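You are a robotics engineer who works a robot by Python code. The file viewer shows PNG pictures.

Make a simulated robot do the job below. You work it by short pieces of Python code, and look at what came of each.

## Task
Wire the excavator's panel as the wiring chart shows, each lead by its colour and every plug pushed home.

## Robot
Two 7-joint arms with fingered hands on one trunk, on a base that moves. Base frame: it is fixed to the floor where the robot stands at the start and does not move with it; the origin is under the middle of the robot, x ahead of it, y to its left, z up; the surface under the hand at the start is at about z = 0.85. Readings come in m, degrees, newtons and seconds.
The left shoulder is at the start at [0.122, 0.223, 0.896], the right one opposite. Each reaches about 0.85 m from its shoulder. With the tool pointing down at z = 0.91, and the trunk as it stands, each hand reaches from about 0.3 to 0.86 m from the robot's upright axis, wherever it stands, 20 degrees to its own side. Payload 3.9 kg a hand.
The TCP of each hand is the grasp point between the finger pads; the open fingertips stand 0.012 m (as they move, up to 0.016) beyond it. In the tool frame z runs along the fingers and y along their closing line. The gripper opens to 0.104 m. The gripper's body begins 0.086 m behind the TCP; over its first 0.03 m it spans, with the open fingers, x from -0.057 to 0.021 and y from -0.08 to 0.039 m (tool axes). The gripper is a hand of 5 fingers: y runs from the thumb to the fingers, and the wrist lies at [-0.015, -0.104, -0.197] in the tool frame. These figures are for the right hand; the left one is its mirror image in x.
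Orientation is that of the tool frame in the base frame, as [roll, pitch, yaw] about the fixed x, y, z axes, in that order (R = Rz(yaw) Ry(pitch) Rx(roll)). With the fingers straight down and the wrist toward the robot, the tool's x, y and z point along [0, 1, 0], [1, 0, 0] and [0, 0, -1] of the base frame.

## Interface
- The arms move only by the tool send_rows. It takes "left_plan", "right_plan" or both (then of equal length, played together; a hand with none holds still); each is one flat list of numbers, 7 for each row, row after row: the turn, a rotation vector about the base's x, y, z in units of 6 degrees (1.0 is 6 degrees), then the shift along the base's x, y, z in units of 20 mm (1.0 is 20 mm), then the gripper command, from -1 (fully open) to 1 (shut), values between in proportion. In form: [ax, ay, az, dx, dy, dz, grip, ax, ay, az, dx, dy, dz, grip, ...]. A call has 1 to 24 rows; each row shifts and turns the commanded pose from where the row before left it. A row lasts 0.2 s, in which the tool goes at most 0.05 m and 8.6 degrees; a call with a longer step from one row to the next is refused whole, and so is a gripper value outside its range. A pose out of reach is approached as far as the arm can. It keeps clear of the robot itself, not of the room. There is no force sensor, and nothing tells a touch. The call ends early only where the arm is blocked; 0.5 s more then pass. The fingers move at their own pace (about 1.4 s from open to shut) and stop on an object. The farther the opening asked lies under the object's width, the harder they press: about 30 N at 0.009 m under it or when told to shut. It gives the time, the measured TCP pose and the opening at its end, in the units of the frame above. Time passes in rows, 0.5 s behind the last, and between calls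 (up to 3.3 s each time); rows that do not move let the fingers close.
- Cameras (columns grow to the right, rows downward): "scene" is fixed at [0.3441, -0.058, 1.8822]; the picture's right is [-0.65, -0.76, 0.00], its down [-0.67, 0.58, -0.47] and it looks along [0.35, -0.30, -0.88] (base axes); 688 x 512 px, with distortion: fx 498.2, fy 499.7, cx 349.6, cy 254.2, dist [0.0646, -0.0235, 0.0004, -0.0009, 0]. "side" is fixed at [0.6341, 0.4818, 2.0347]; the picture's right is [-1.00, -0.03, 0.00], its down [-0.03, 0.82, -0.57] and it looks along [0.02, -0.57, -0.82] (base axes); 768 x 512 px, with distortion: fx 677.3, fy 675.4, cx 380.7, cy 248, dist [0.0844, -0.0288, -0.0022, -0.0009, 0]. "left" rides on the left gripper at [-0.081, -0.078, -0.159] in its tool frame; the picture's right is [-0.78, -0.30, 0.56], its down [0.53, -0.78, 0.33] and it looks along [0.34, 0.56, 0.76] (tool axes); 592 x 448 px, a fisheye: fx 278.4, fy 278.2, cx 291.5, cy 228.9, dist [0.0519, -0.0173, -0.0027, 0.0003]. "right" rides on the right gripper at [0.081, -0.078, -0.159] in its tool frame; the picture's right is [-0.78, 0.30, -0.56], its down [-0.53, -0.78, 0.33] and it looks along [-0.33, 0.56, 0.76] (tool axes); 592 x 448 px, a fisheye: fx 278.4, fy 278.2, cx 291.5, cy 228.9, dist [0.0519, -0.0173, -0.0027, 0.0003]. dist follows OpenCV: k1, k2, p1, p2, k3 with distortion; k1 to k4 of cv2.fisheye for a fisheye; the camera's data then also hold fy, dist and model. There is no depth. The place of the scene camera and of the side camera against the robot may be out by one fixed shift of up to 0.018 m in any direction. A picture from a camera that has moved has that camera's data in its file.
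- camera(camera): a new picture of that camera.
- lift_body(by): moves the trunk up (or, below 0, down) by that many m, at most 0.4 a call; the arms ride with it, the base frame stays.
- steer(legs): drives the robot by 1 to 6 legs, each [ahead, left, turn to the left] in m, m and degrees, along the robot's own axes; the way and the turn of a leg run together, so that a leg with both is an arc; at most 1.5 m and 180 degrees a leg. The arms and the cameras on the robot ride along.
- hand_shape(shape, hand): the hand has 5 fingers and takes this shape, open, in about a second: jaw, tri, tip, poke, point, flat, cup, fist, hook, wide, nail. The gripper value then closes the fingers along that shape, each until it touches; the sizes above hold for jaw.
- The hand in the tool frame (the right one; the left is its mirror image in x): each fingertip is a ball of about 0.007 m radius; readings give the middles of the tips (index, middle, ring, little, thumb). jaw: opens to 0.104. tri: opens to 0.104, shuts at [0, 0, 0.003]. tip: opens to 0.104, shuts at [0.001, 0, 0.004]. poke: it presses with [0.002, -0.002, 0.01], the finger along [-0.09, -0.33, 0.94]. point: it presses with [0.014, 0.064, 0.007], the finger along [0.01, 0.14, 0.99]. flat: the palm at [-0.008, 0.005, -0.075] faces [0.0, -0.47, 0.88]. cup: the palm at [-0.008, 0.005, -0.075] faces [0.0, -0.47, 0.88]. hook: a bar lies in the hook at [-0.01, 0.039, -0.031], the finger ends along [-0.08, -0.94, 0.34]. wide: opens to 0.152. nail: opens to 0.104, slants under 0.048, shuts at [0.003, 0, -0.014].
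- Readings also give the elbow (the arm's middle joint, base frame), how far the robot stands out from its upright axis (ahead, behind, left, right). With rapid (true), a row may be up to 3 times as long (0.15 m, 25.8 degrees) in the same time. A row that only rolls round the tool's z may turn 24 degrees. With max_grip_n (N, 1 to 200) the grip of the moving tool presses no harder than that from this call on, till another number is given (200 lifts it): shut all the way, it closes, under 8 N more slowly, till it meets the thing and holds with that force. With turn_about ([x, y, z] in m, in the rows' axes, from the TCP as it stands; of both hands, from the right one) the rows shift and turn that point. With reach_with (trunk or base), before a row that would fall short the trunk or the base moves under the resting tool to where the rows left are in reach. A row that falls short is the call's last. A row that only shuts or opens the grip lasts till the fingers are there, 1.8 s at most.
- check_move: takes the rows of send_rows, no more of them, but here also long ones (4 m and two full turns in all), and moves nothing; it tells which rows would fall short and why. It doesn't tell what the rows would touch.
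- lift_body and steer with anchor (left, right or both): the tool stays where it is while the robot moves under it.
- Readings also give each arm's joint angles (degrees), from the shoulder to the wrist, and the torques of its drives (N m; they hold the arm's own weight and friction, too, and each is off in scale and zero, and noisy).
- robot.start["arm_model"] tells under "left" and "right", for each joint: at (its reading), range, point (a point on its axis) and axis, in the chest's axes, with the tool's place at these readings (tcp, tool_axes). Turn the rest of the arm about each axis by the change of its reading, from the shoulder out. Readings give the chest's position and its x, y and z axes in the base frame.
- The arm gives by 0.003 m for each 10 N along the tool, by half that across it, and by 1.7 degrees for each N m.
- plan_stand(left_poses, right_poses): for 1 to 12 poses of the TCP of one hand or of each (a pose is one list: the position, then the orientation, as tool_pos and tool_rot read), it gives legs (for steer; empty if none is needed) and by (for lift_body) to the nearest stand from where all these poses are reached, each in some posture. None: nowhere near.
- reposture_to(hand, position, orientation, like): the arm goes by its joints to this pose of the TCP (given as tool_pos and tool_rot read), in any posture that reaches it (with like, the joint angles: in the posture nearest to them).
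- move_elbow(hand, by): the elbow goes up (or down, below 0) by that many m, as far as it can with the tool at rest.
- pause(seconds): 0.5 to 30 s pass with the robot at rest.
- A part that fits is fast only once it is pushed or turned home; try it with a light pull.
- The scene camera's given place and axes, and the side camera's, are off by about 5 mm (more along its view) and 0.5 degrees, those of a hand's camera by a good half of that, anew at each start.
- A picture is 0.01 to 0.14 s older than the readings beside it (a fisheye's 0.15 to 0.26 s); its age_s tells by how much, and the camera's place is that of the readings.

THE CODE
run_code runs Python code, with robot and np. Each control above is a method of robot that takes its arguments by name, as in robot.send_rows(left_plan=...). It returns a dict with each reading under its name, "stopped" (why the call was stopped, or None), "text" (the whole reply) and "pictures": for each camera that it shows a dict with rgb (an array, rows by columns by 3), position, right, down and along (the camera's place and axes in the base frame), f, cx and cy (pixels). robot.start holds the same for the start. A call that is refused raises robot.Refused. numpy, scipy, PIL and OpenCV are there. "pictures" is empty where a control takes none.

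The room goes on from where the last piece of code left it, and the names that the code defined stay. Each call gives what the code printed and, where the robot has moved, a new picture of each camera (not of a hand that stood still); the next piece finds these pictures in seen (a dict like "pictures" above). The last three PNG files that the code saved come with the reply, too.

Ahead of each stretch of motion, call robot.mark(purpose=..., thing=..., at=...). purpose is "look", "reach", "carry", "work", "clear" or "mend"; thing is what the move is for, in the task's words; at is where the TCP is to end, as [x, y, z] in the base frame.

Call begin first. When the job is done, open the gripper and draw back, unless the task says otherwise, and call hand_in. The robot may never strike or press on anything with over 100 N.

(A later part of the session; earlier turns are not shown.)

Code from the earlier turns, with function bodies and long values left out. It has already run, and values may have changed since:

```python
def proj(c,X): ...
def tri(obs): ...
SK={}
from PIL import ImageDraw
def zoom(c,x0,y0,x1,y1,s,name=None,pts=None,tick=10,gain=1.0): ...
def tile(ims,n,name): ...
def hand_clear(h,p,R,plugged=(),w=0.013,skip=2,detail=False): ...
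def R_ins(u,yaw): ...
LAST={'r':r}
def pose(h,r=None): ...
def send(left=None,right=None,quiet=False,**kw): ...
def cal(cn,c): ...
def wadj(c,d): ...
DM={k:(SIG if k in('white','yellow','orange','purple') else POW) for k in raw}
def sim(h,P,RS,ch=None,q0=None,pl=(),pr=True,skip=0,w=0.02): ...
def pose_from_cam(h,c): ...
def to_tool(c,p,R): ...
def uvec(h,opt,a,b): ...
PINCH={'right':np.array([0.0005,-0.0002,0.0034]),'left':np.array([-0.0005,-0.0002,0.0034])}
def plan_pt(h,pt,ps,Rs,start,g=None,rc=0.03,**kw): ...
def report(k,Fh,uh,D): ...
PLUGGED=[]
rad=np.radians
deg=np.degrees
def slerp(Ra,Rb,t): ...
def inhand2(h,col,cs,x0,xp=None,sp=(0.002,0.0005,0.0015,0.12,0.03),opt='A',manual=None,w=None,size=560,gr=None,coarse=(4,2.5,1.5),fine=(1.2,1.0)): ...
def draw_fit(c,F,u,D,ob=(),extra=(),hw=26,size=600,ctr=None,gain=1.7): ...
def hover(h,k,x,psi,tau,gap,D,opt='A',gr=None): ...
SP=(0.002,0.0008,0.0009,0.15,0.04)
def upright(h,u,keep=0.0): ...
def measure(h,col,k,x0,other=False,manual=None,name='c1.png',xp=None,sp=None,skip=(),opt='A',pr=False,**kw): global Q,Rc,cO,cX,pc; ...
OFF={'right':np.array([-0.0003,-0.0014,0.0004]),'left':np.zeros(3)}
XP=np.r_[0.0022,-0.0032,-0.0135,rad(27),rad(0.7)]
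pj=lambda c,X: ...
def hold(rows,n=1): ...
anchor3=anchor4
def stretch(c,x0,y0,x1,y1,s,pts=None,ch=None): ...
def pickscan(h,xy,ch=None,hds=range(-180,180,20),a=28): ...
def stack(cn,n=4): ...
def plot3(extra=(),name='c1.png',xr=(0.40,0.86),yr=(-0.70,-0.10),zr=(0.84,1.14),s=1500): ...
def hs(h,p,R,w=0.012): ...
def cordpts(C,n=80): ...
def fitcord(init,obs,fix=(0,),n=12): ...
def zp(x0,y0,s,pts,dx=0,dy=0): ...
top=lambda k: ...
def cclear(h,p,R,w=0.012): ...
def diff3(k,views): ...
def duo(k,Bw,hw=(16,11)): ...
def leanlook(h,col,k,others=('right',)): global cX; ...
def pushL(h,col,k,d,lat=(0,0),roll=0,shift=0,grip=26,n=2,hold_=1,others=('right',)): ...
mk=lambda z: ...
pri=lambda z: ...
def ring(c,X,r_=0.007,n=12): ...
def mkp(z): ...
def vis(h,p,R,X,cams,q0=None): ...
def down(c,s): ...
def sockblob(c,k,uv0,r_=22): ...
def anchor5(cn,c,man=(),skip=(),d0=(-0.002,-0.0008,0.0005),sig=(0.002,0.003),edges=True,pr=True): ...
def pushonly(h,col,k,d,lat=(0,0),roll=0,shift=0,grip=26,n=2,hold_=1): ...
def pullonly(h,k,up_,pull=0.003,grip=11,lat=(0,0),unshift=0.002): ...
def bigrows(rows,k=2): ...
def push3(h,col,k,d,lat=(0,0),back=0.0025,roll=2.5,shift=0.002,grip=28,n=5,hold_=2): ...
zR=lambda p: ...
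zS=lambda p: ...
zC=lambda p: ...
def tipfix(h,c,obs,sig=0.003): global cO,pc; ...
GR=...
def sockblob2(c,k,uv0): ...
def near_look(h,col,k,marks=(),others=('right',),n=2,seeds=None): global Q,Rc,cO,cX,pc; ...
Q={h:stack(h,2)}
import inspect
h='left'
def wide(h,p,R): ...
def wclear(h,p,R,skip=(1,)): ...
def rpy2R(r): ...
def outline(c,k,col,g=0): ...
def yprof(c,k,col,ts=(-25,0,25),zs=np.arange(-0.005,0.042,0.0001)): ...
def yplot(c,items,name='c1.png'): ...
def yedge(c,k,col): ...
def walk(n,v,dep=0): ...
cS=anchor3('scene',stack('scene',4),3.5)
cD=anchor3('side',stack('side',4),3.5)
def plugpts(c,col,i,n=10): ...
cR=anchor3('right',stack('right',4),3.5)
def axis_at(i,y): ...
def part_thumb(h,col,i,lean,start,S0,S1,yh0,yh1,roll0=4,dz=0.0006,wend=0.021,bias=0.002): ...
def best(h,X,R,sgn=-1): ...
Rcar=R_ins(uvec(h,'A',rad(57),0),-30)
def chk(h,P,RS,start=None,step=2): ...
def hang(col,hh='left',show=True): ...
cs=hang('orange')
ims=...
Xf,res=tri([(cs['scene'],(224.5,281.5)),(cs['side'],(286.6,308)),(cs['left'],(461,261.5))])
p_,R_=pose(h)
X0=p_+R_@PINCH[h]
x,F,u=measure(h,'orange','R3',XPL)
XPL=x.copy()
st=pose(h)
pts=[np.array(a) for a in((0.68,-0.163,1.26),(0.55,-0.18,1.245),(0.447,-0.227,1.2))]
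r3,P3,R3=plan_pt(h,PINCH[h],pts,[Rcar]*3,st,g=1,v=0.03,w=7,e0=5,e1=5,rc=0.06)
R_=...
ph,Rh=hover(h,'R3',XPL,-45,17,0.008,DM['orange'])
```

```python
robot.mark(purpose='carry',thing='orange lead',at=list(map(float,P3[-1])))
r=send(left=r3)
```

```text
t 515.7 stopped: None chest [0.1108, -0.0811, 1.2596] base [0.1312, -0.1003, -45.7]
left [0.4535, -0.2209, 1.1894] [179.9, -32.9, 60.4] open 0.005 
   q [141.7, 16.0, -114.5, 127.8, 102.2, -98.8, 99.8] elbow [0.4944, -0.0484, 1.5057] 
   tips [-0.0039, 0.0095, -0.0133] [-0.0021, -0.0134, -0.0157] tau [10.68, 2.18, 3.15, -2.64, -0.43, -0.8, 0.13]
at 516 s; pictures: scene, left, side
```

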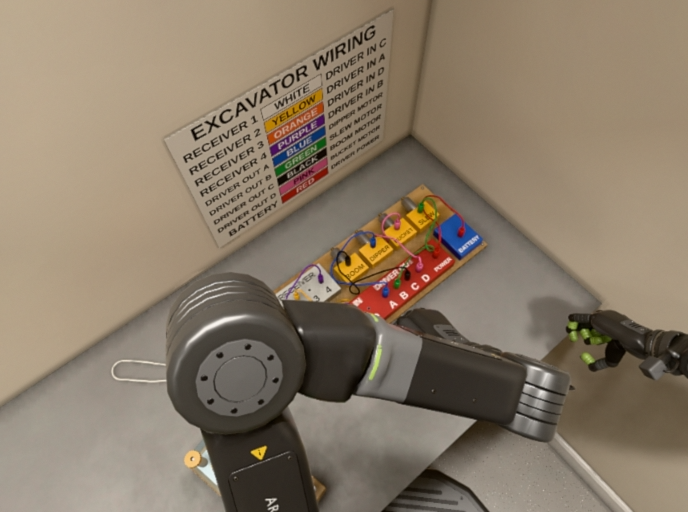

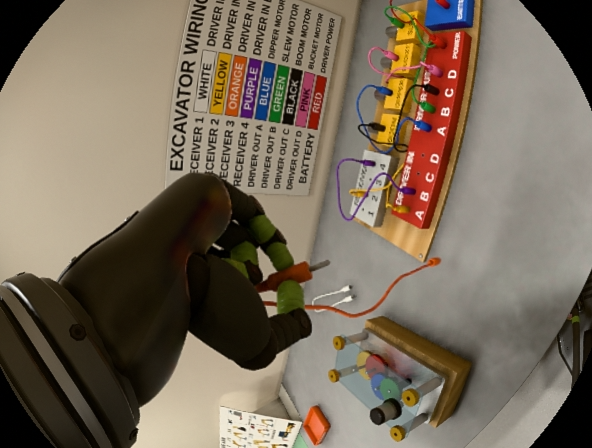

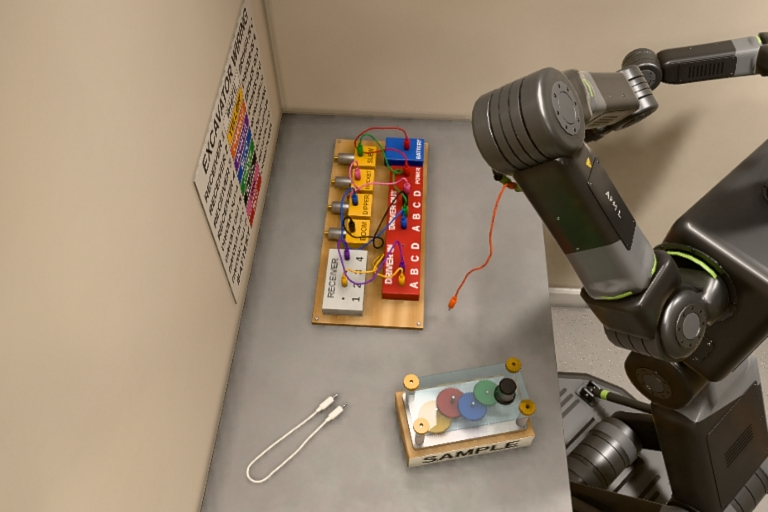

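```python
x,F,u=measure(h,'orange','R3',XPL);XPL=x.copy()
st=pose(h);X0=st[0]+st[1]@PINCH[h]
ph,Rh=hover(h,'R3',XPL,-46,43-deg(XPL[3]),0.008,DM['orange']);print(ph+Rh@PINCH[h])
pts=[np.array(a) for a in((0.452,-0.232,1.15),(0.53,-0.255,1.095),(0.64,-0.26,1.045),(0.69,-0.255,1.0))]
r4,P4,R4_=plan_pt(h,PINCH[h],pts,[slerp(st[1],Rh,f) for f in(0,0.2,0.7,1)],st,g=1,v=0.03,w=7,e0=2,e1=3,rc=0.04)
q=sim(h,P4,R4_,pl=PLUGGED,w=0.01);chk(h,P4,R4_);print([min(cclear(h,p,R).values()) for p,R in zip(P4,R4_)])
cs=hang('orange');ims=[zoom(cs['side'],420,250,500,330,6,tick=20),zoom(cs['left'],390,220,470,300,6,tick=20)];tile(ims,2,'c2.png')
```

```text
(with 288 edges) 23 marks; nudge [-0.6 -2.   2.2 -0.8  1.2 -0.1] sd [0.4 0.6 0.5]
pinch [ -1.07  -3.24 -13.46] a,b [29.4  3.5] tip [-27.15  -1.39   1.25] [37] rms 0.55
tip-socket mm [-290.56   14.36  288.17] axis [-0.176 -0.435 -0.883]
[ 0.7361 -0.2519  0.9226]
left 14 rows; joint margin [16 16 16 17 19 17 14 13 13 14 11 13 12 12] 
 arm [260 257 252 248 245 242 239 233 228 222 219 213 212 211] 
 hand [268 254 240 227 203 180 159 142 128 116 104  91  79  75] 
 q end [ 107.   32. -135.  105.   47.  -83.   69.]
every row is in reach
left fingertips at the last pose, as now bent (base frame): [[0.698, -0.262, 0.997], [0.675, -0.271, 1.036], [0.678, -0.266, 1.053], [0.681, -0.263, 1.066], [0.683, -0.246, 1.001]]
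[276, 256, 228, 200, 173, 148, 125, 104, 85, 70, 56, 44, 35, 33]
at 518 s; pictures: scene, side, c1.png, c2.png
```

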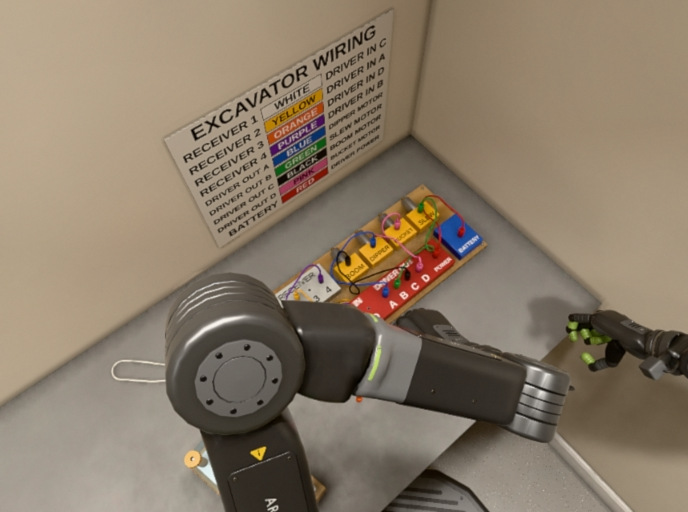

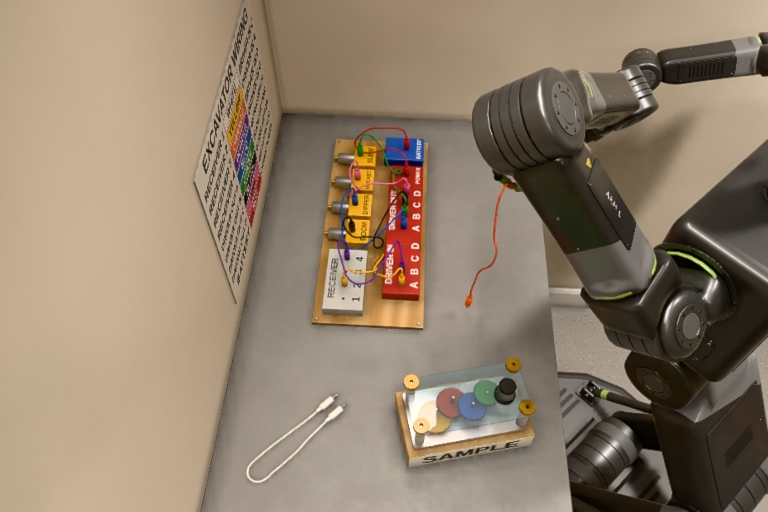

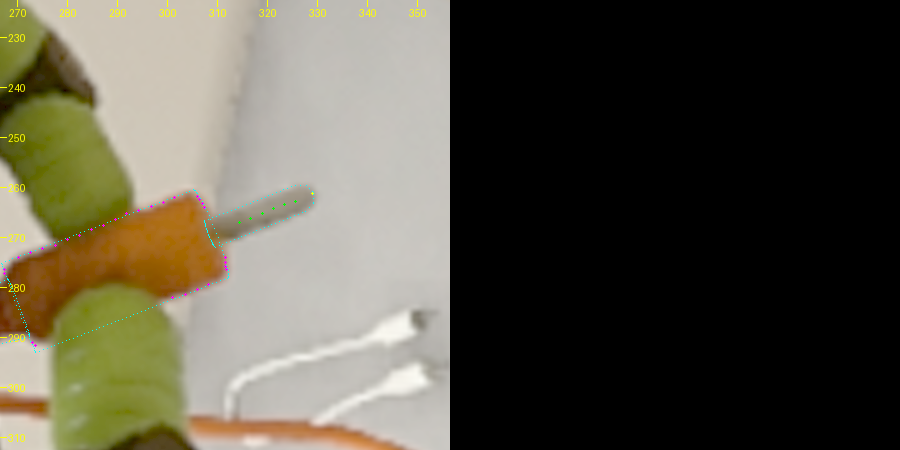

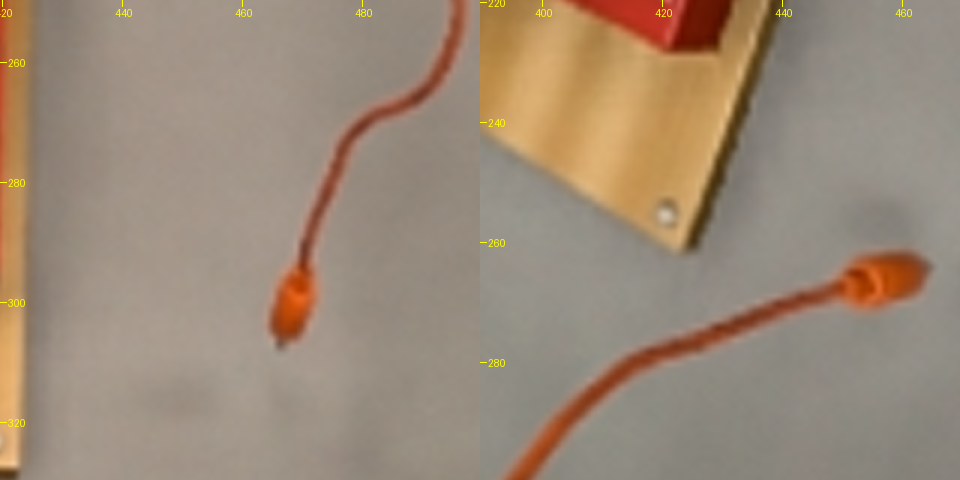

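```python
pts=[np.array(a) for a in((0.455,-0.231,1.168),(0.53,-0.255,1.105),(0.64,-0.26,1.045),(0.69,-0.255,1.0))]
r4,P4,R4_=plan_pt(h,PINCH[h],pts,[slerp(st[1],Rh,f) for f in(0,0.2,0.7,1)],st,g=1,v=0.03,w=7,e0=2,e1=3,rc=0.025)
robot.mark(purpose='carry',thing='orange plug to RECEIVER 3',at=list(map(float,P4[-1])))
r=send(left=r4)
cR=anchor3('right',stack('right',3),3.5);zoom(cR,0,0,200,150,6,'c1.png',tick=20)
```

```text
t 521.7 stopped: None chest [0.1121, -0.0808, 1.2623] base [0.1312, -0.1003, -45.7]
left [0.7004, -0.2463, 0.9919] [-175.2, -47.0, 40.3] open 0.0052 
   q [98.9, 37.0, -124.3, 105.6, 40.2, -88.9, 62.8] elbow [0.6192, -0.0163, 1.2948] 
   tips [-0.0039, 0.0095, -0.0133] [-0.0031, -0.0124, -0.0149] tau [15.96, 0.49, 5.26, 0.28, -0.73, -0.6, 0.18]
at 522 s; pictures: scene, left, side, c1.png
```

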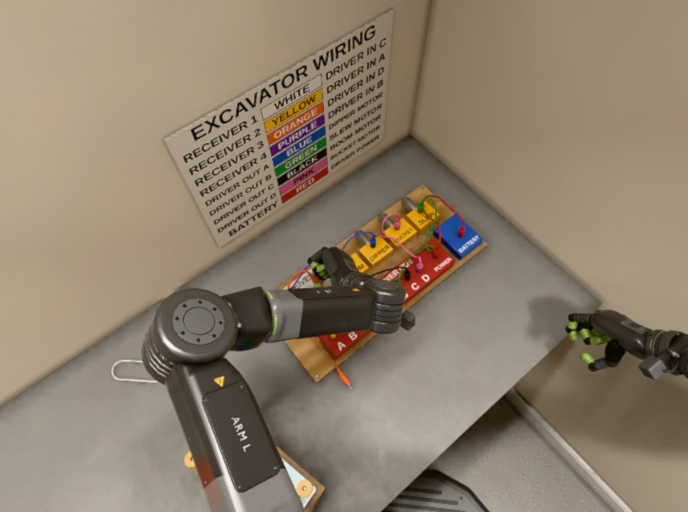

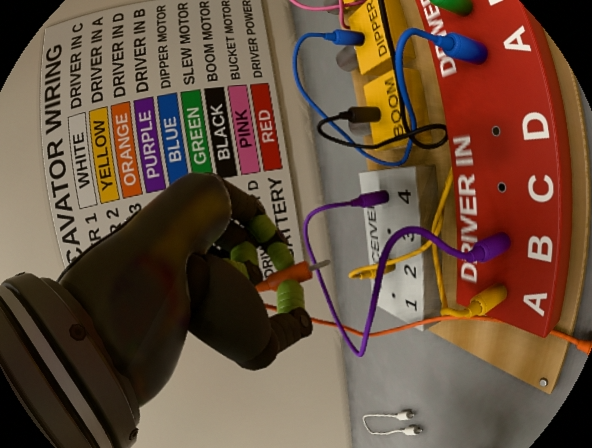

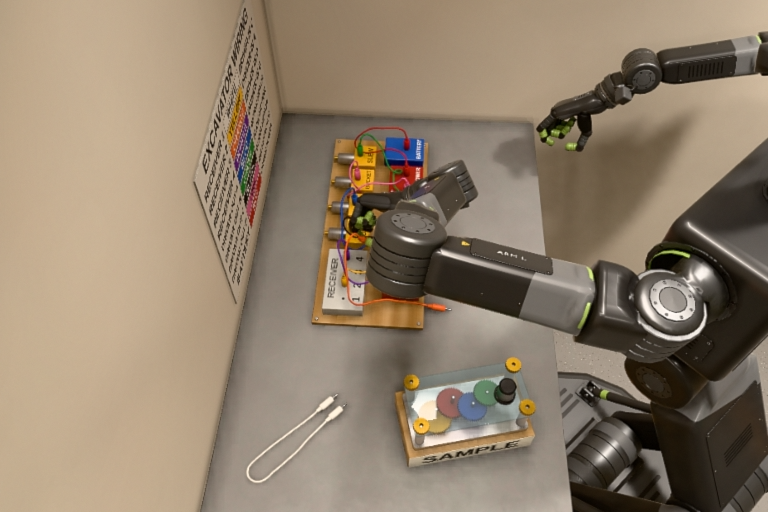

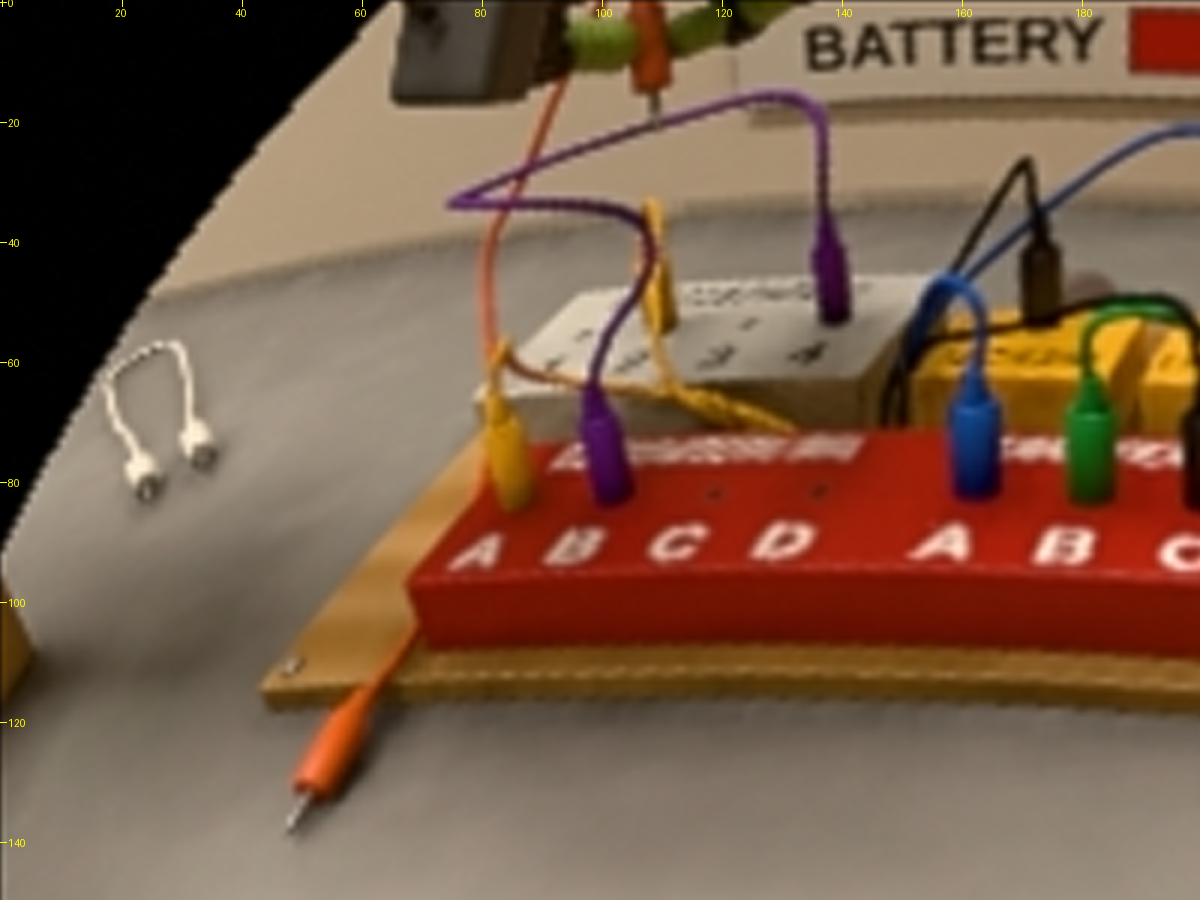

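```python
cS=anchor3('scene',stack('scene',4),3.5);cD=anchor3('side',stack('side',6),3.5);cO=anchor3(h,stack(h,4));pc,Rc=pose_from_cam(h,cO)
ims=[zoom(cD,325,205,455,320,7),zoom(cO,260,260,400,375,7)];tile(ims,2,'c1.png')
zoom(cR,60,0,130,75,13,'c2.png')
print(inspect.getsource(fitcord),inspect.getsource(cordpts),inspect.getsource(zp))
```

```text
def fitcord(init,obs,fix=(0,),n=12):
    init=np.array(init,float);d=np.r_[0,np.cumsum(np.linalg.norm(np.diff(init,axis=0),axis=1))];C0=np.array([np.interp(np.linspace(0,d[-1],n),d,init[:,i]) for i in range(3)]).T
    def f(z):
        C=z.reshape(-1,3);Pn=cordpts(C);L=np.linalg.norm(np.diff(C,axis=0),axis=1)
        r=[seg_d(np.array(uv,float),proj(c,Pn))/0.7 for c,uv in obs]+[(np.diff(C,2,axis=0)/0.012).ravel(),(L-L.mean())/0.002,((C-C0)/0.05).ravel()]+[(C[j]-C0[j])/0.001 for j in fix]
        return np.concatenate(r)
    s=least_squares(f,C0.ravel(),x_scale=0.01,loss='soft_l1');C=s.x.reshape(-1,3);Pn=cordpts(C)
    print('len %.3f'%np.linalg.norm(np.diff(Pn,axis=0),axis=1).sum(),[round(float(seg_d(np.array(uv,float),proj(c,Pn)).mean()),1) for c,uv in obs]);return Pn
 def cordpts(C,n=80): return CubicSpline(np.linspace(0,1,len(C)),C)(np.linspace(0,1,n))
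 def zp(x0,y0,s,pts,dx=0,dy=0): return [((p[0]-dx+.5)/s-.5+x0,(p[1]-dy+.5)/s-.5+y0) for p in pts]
at 522 s; pictures: c1.png, c2.png
```

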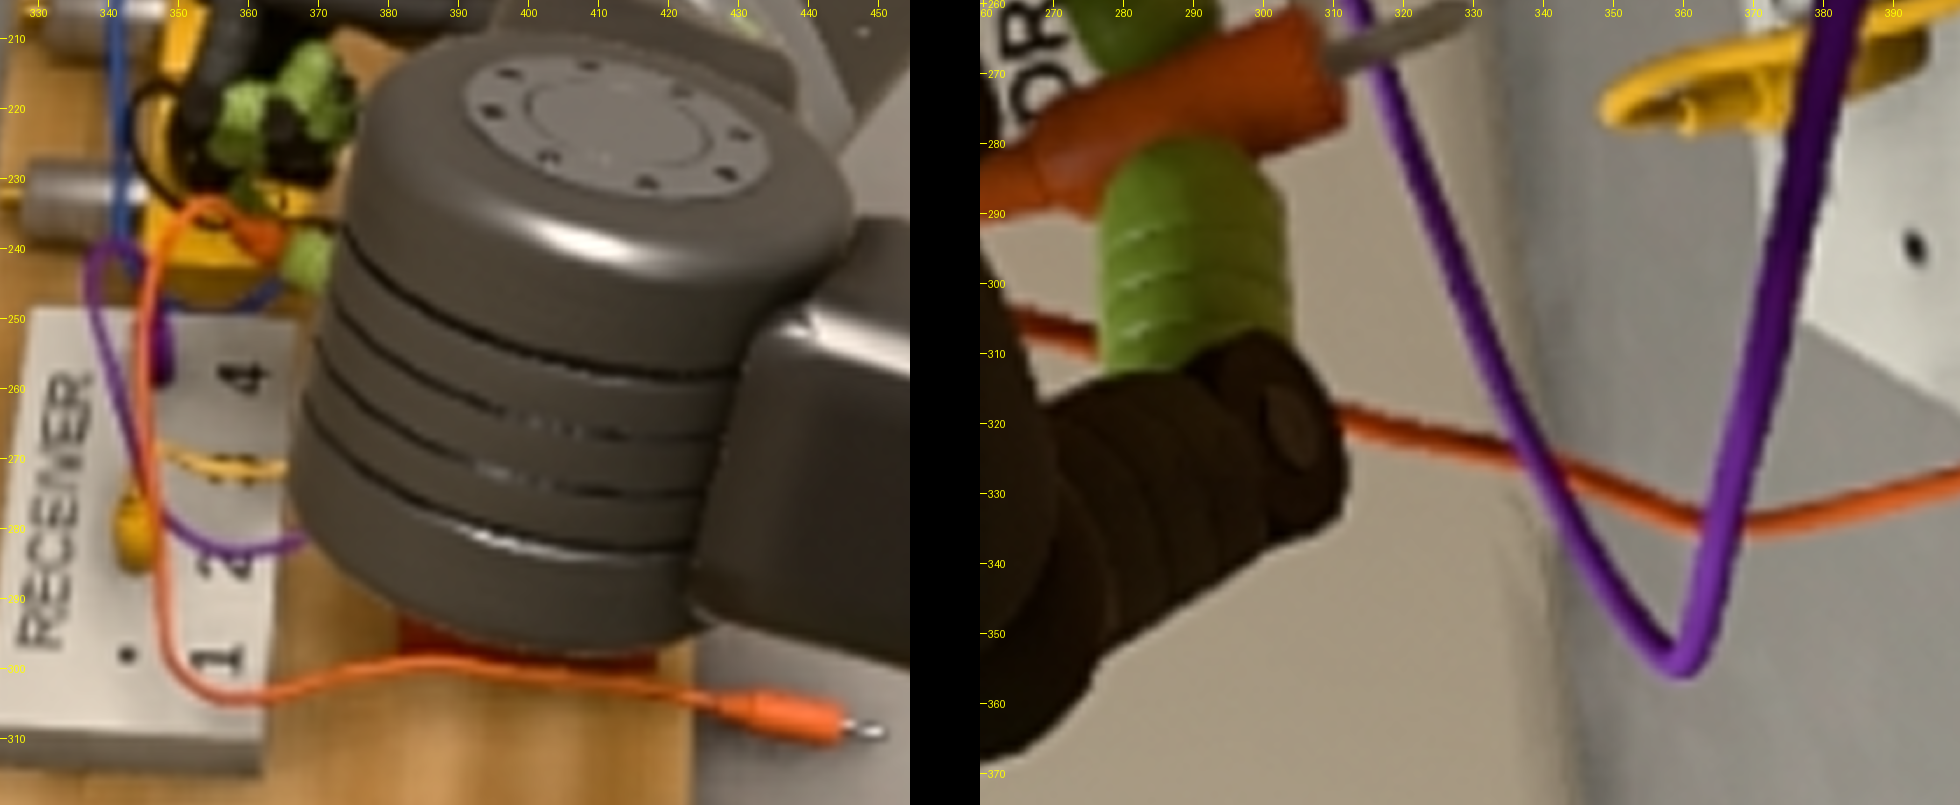

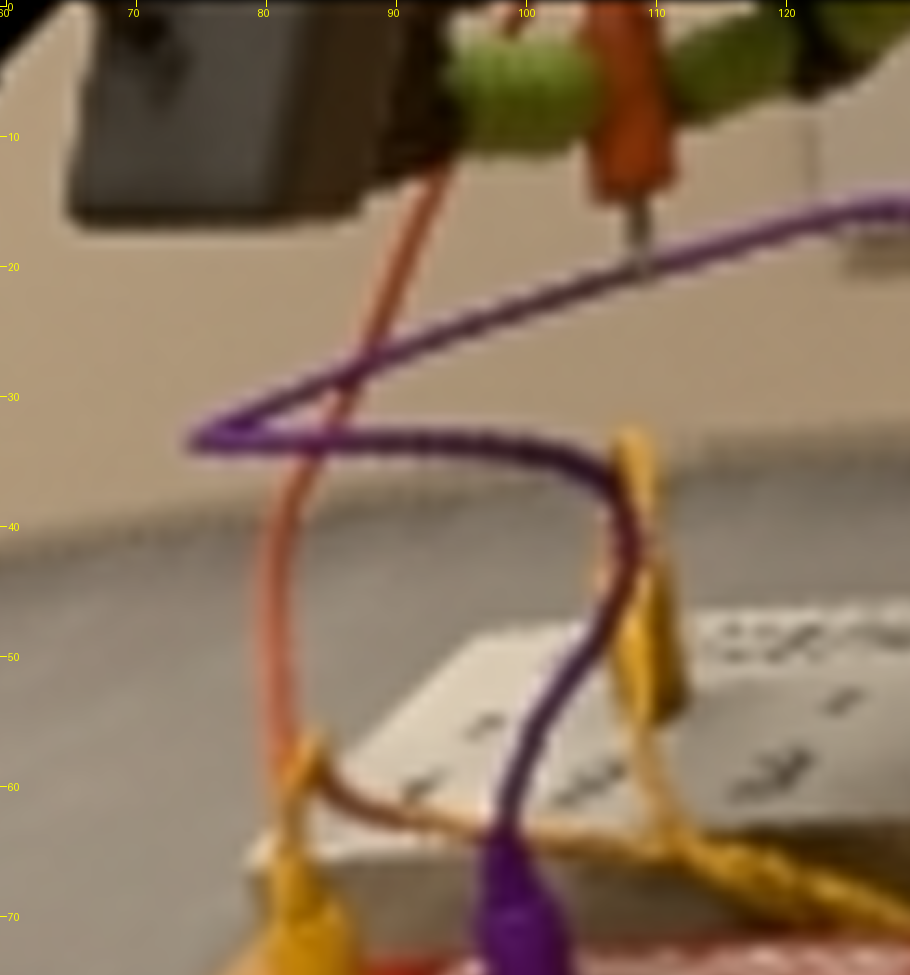

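```python
x,F,u=measure(h,'orange','R3',XPL,name=None);XPL=x.copy()
ph,Rh=hover(h,'R3',XPL,-46,43-deg(XPL[3]),0.013,DM['orange']);Hh=ph+Rh@PINCH[h];print(Hh,pc+Rc@PINCH[h])
pts=[np.array([0.695,-0.254,0.953]),np.array([0.722,-0.253,0.937]),Hh]
r5,P5,R5=plan_pt(h,PINCH[h],pts,[Rh]*3,(pc,Rc),g=1,v=0.018,w=7,e0=1.5,e1=3,rc=0.015)
q=sim(h,P5,R5,pl=PLUGGED,w=0.008);print(np.round([p+R@PINCH[h] for p,R in zip(P5,R5)],3))
robot.mark(purpose='carry',thing='orange plug to RECEIVER 3',at=list(map(float,P5[-1])))
r=send(left=hold(r5))
cR=anchor3('right',stack('right',3),3.5);zoom(cR,50,0,180,110,10,'c1.png',tick=20)
```

```text
11 marks; nudge [-1.6 -1.6  1.2  0.9  1.2  0.3] sd [0.2 0.3 0.3]
pinch [ -1.34  -3.   -13.67] a,b [29.2  3.3] tip [-27.48  -1.29   0.95] [37] rms 0.74
tip-socket mm [-46.85  -4.24  85.06] axis [-0.171 -0.162 -0.972]
[ 0.7362 -0.2514  0.9276] [ 0.6894 -0.2558  0.9997]
left 8 rows; joint margin [21 21 21 21 20 20 20 20] 
 arm [204 201 197 191 186 183 180 179] 
 hand [70 54 38 23 13 10 12 12] 
 q end [  91.   35. -127.   92.   35.  -78.   64.]
[[ 0.69  -0.256  0.994]
 [ 0.692 -0.255  0.979]
 [ 0.694 -0.254  0.963]
 [ 0.703 -0.254  0.949]
 [ 0.716 -0.253  0.941]
 [ 0.727 -0.252  0.933]
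 [ 0.734 -0.252  0.929]
 [ 0.736 -0.251  0.928]]
t 523.8 stopped: None chest [0.1114, -0.0821, 1.2587] base [0.1312, -0.1003, -45.7]
left [0.7477, -0.2426, 0.9197] [-175.0, -46.5, 40.3] open 0.0048 
   q [88.8, 37.7, -123.0, 93.2, 32.8, -79.7, 61.1] elbow [0.6208, -0.0157, 1.2409] 
   tips [-0.0039, 0.0095, -0.0133] [-0.0019, -0.0131, -0.0158] tau [15.3, 1.03, 4.68, -0.39, -0.68, -0.54, 0.18]
(with 265 edges)
at 524 s; pictures: scene, left, side, c1.png
```

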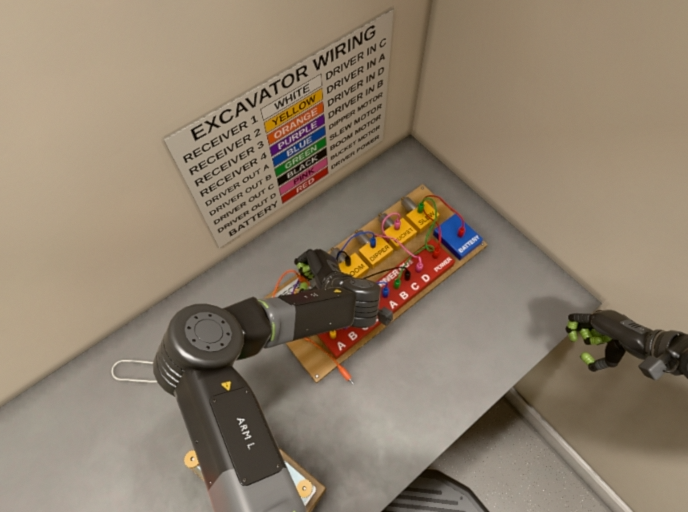

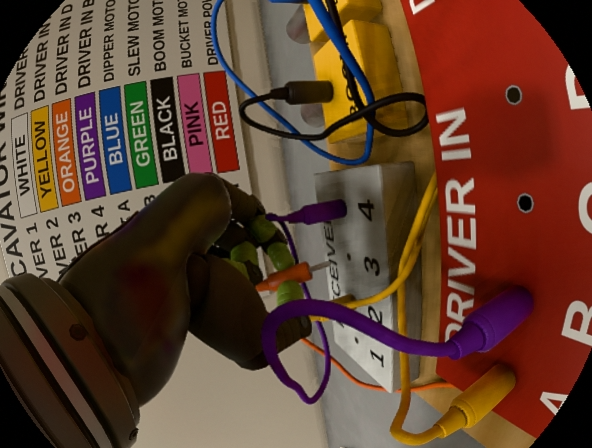

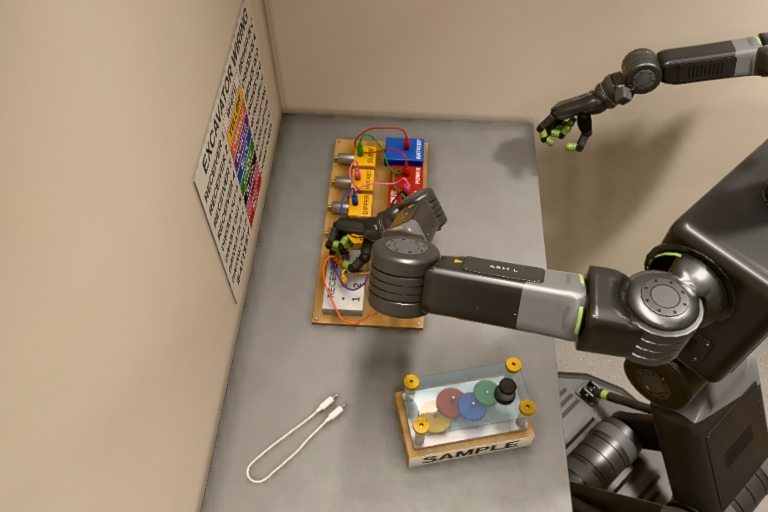

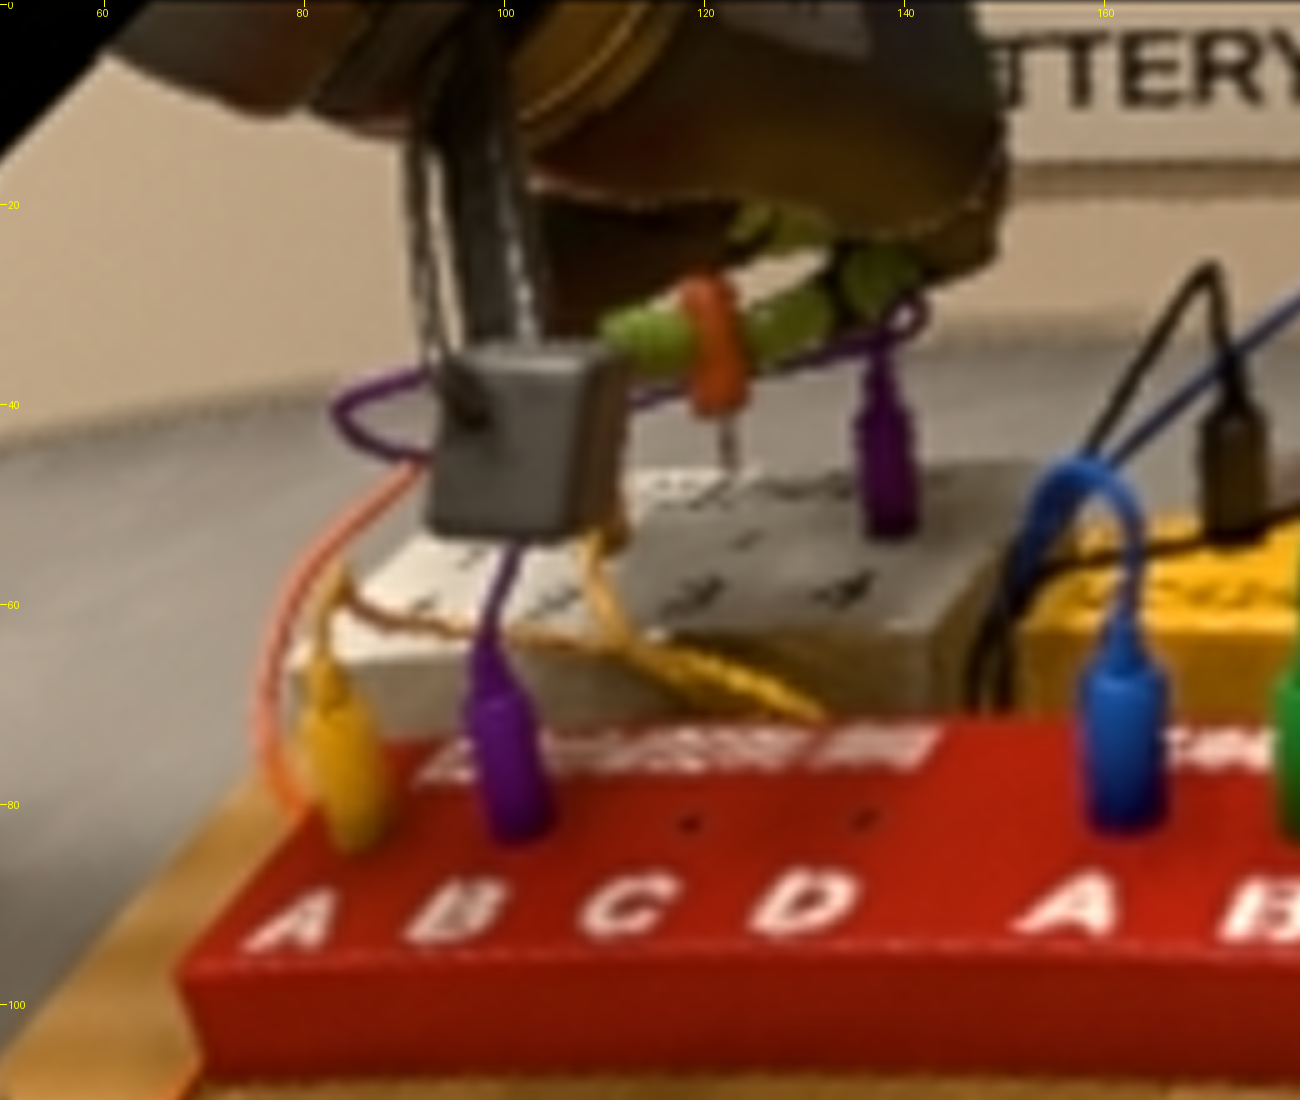

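```python
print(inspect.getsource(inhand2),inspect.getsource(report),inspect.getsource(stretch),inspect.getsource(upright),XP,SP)
def meas5(h,col,k,marks,seeds,x0,n=5,d0=(-0.002,-0.001,0.001),name='c1.png'):
    global Q,cO,pc,Rc
    Q={h:stack(h,n)};c0=wadj(cal(h,Q[h]),np.r_[d0,0,0,0]);man=[]
    for m in marks: man.append((SK[m],sockblob2(c0,m,seeds[m]),0.5))
    cO=anchor5(h,Q[h],man,skip=tuple(marks),d0=d0);pc,Rc=pose_from_cam(h,cO);cT=to_tool(cO,pc,Rc);D=DM[col]
    x,F,u,OB=inhand2(h,col,[cT],x0,XP*[-1,1,1,1,1],SP,'A');report(k,F,u,D)
    if name: draw_fit(cT,F,u,D,OB[0],[Rc.T@(SK[k]-pc)],hw=38,ctr=F+u*0.006,gain=2.0,size=700).save(name)
    return x,F,u,{m:v[1] for m,v in zip(marks,man)}
x,F,u,US=meas5(h,'orange','R3',('IC','ID','R3','R1'),{'IC':(525,203),'ID':(513,94),'R3':(349,257),'R1':(357,340)},XPL)
print(US)
cD=anchor3('side',stack('side',8),3.5);cS=anchor3('scene',stack('scene',8),3.5)
B=F+u*(DM['orange']['Lp']-DM['orange']['rp']);Bw=pc+Rc@B;Fw=pc+Rc@F
ims=[]
for c in(cR,cD,cS):
    m=np.round(proj(c,SK['R3']+[0,0,0.02])[0]).astype(int);ims.append(stretch(c,m[0]-20,m[1]-20,m[0]+20,m[1]+20,15,pts=[pj(c,Bw)+((255,0,255),),pj(c,Fw)+((255,0,255),),pj(c,SK['R3'])]))
tile(ims,3,'c2.png')
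```

```text
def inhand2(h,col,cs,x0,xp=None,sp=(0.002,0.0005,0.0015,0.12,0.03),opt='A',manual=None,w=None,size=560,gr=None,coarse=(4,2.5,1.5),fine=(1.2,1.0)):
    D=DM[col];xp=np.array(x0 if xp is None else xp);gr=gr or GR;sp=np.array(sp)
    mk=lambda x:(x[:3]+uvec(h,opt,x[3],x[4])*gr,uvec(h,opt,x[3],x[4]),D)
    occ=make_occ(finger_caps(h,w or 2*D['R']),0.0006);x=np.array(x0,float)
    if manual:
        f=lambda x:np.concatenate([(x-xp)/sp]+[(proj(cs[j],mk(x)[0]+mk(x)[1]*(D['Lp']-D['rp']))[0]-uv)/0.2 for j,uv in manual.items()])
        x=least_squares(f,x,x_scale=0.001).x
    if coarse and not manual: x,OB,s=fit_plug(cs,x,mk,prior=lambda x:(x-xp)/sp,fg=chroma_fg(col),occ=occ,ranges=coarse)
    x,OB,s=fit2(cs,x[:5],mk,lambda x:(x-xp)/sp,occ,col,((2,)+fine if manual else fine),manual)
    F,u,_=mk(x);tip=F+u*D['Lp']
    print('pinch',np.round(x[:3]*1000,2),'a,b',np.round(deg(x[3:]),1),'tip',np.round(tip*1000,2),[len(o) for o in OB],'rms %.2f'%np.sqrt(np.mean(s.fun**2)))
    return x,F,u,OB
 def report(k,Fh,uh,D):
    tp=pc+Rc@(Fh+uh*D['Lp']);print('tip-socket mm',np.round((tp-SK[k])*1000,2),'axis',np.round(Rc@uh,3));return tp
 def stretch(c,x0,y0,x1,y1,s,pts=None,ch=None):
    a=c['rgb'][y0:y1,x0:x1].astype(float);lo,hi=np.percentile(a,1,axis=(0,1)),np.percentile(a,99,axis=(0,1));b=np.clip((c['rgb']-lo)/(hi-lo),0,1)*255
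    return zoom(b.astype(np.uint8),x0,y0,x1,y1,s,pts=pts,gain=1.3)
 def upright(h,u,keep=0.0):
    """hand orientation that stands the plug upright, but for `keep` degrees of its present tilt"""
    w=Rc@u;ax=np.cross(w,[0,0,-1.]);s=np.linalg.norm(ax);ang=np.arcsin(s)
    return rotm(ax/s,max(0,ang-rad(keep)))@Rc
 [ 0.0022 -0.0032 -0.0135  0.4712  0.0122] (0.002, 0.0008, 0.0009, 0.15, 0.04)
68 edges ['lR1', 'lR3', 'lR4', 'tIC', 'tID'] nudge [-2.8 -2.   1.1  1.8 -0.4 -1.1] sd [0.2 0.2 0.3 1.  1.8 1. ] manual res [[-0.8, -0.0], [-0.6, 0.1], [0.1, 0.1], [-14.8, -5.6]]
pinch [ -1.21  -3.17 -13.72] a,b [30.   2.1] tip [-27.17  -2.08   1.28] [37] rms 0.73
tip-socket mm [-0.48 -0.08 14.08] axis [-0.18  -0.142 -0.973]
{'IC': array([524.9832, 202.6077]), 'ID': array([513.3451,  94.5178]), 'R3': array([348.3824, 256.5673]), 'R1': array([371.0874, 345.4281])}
at 524 s; pictures: c1.png, c2.png
```

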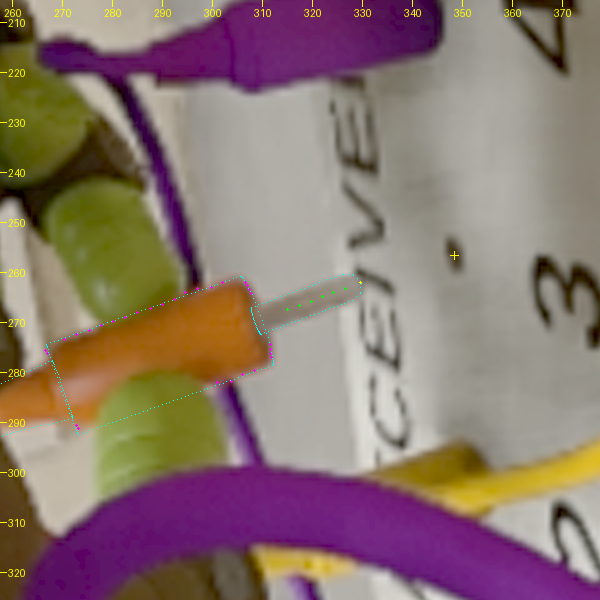

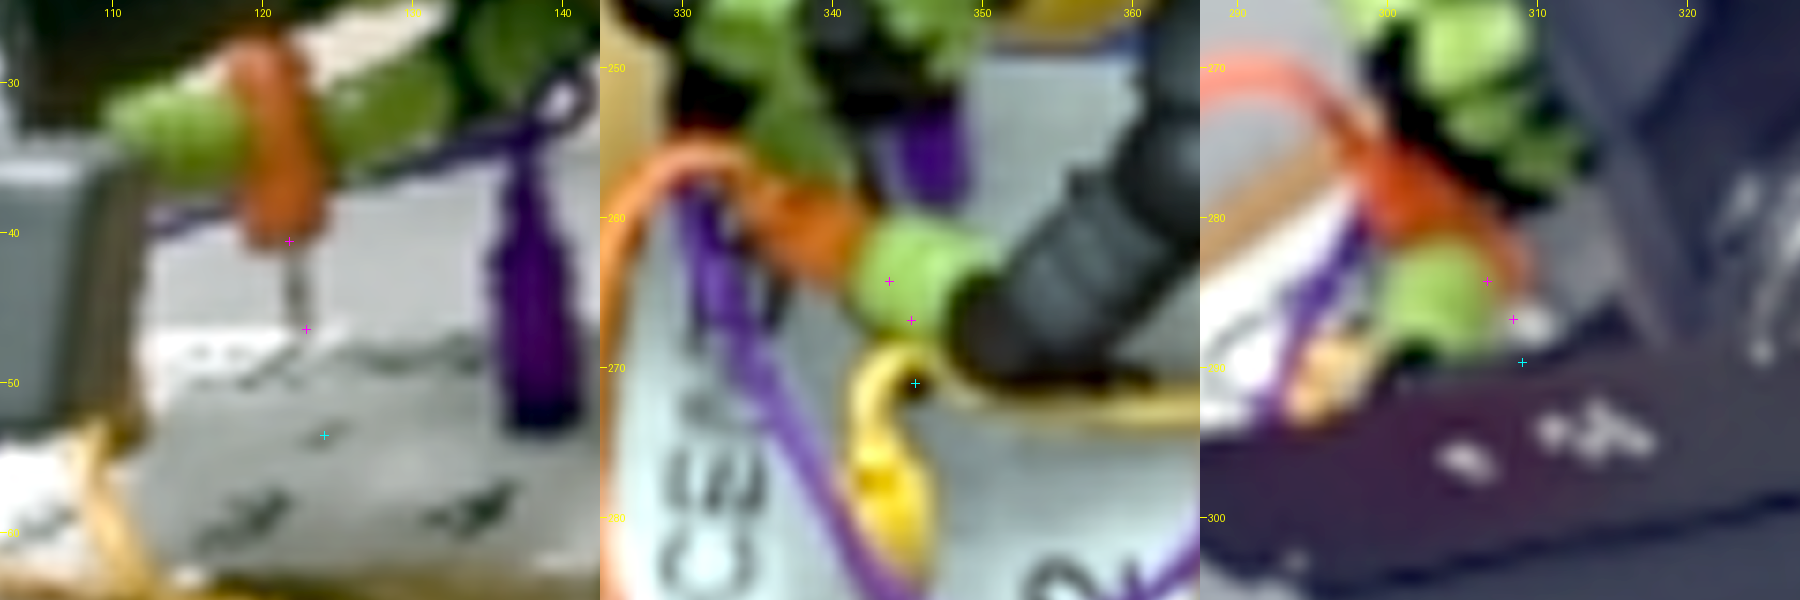

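```python
x,F,u,US=meas5(h,'orange','R3',('IC','ID','R3'),{'IC':(525,203),'ID':(513,94),'R3':(349,257)},XPL,name=None)
def multi(h,col,k,x,cams,name='c1.png',**kw):
    D=DM[col];cs=[to_tool(c,pc,Rc) for c in [cO]+list(cams)]
    x2,F2,u2,OB=inhand2(h,col,cs,x,XP*[-1,1,1,1,1],SP,'A',coarse=None,fine=(1.5,1.2,1.0),**kw);report(k,F2,u2,D)
    ims=[draw_fit(c,F2,u2,D,ob,[Rc.T@(SK[k]-pc)],hw=30,ctr=F2-u2*0.004,gain=1.6,size=460).resize((460,460)) for c,ob in zip(cs,OB)];tile(ims,4,name);return x2,F2,u2
x2,F2,u2=multi(h,'orange','R3',x,[cR,cD,cS])
```

```text
79 edges ['sR1', 'lR1', 'lR3', 'lR4', 'tIC', 'tID'] nudge [-2.7 -1.9  1.   0.6 -0.7 -0.5] sd [0.1 0.2 0.2 1.  1.5 0.8] manual res [[-0.6, 0.0], [-0.4, -0.1], [-0.0, -0.0]]
pinch [ -1.21  -3.15 -13.71] a,b [29.9  2. ] tip [-27.2   -2.1    1.23] [37] rms 0.79
tip-socket mm [-0.46 -0.03 13.99] axis [-0.182 -0.144 -0.973]
pinch [ -0.69  -2.38 -12.43] a,b [28.5  0.9] tip [-27.07  -1.88   1.86] [37, 33, 20, 25] rms 0.94
tip-socket mm [ 0.08  0.21 13.65] axis [-0.213 -0.148 -0.966]
at 524 s; pictures: c1.png
```

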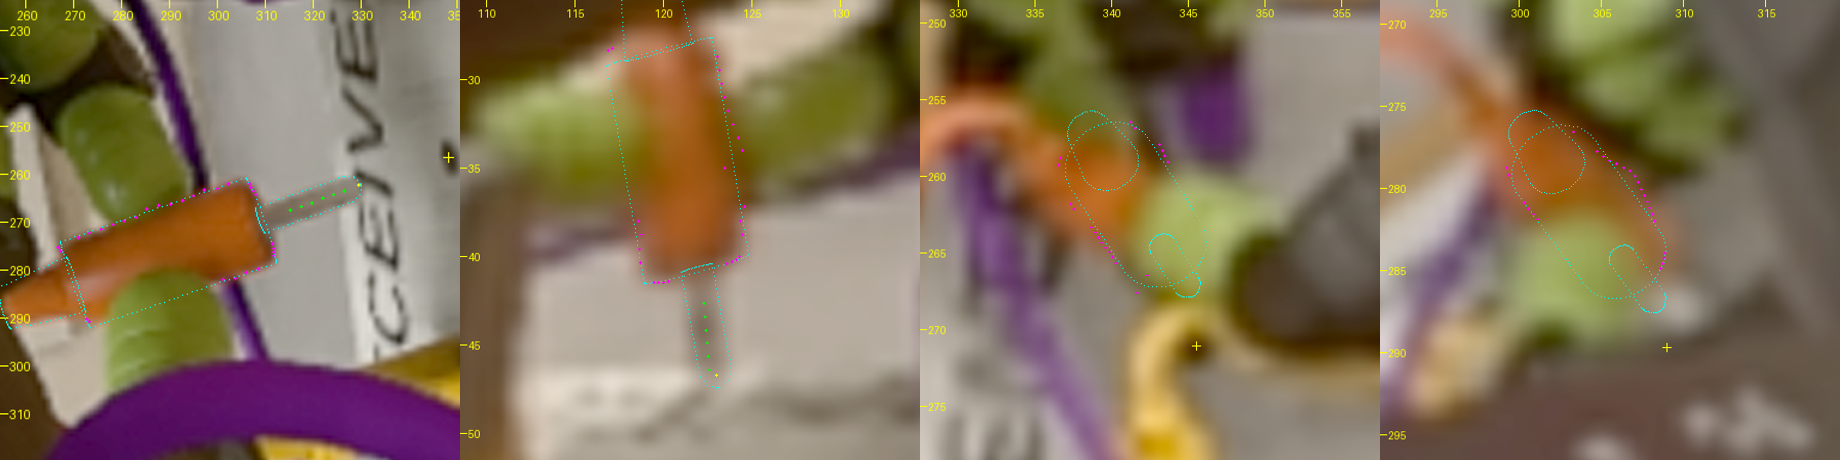

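```python
def wire3(c,Fw,uw,D):
    v=Fw-c['position'];v/=np.linalg.norm(v);e1=np.cross(uw,v);e1/=np.linalg.norm(e1);e2=np.cross(uw,e1);t=np.arange(16)*2*np.pi/16;C=np.outer(np.cos(t),e1)+np.outer(np.sin(t),e2)
    return list(proj(c,np.r_[Fw+C*D['R'],Fw-uw*D['L']+C*D['R'],Fw-uw*(D['L']+D['Lc'])+C[::2]*D['rc1'],[Fw+uw*(D['Lp']-D['rp'])]]))
def showall(h,col,k,F,u,cams,name='c1.png',hw=16,s=19):
    tp=pc+(np.array(LAST['r'][h+'_fingertips'])+OFF[h])@Rc.T;ims=[]
    for c in cams:
        m=np.round(proj(c,pc+Rc@PINCH[h])[0]).astype(int);x0,y0,x1,y1=m[0]-hw,m[1]-hw,m[0]+hw,m[1]+hw
        im=zoom(c,x0,y0,x1,y1,s,gain=1.5);d=ImageDraw.Draw(im)
        for ps,cl in((wire3(c,pc+Rc@F,Rc@u,DM[col]),(0,255,255)),(ring(c,tp[0],0.007,24)+ring(c,tp[4],0.0075,24),(255,0,255)),(proj(c,SK[k]),(255,0,0))):
            for p in ps: X=(p[0]-x0+.5)*s;Y=(p[1]-y0+.5)*s;d.ellipse([X-1.5,Y-1.5,X+1.5,Y+1.5],fill=cl)
        ims.append(im)
    tile(ims,3,name)
showall(h,'orange','R3',F,u,[cR,cD,cS])
print(pc-pose(h)[0],cD['nudge'],cD['sd'],list(cD['obs']))
```

```text
Traceback (most recent call last):
  File "code402", line 14, in <module>
    print(pc-pose(h)[0],cD['nudge'],cD['sd'],list(cD['obs']))
                        ~~^^^^^^^^^
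KeyError: 'nudge'
at 524 s; pictures: c1.png
```

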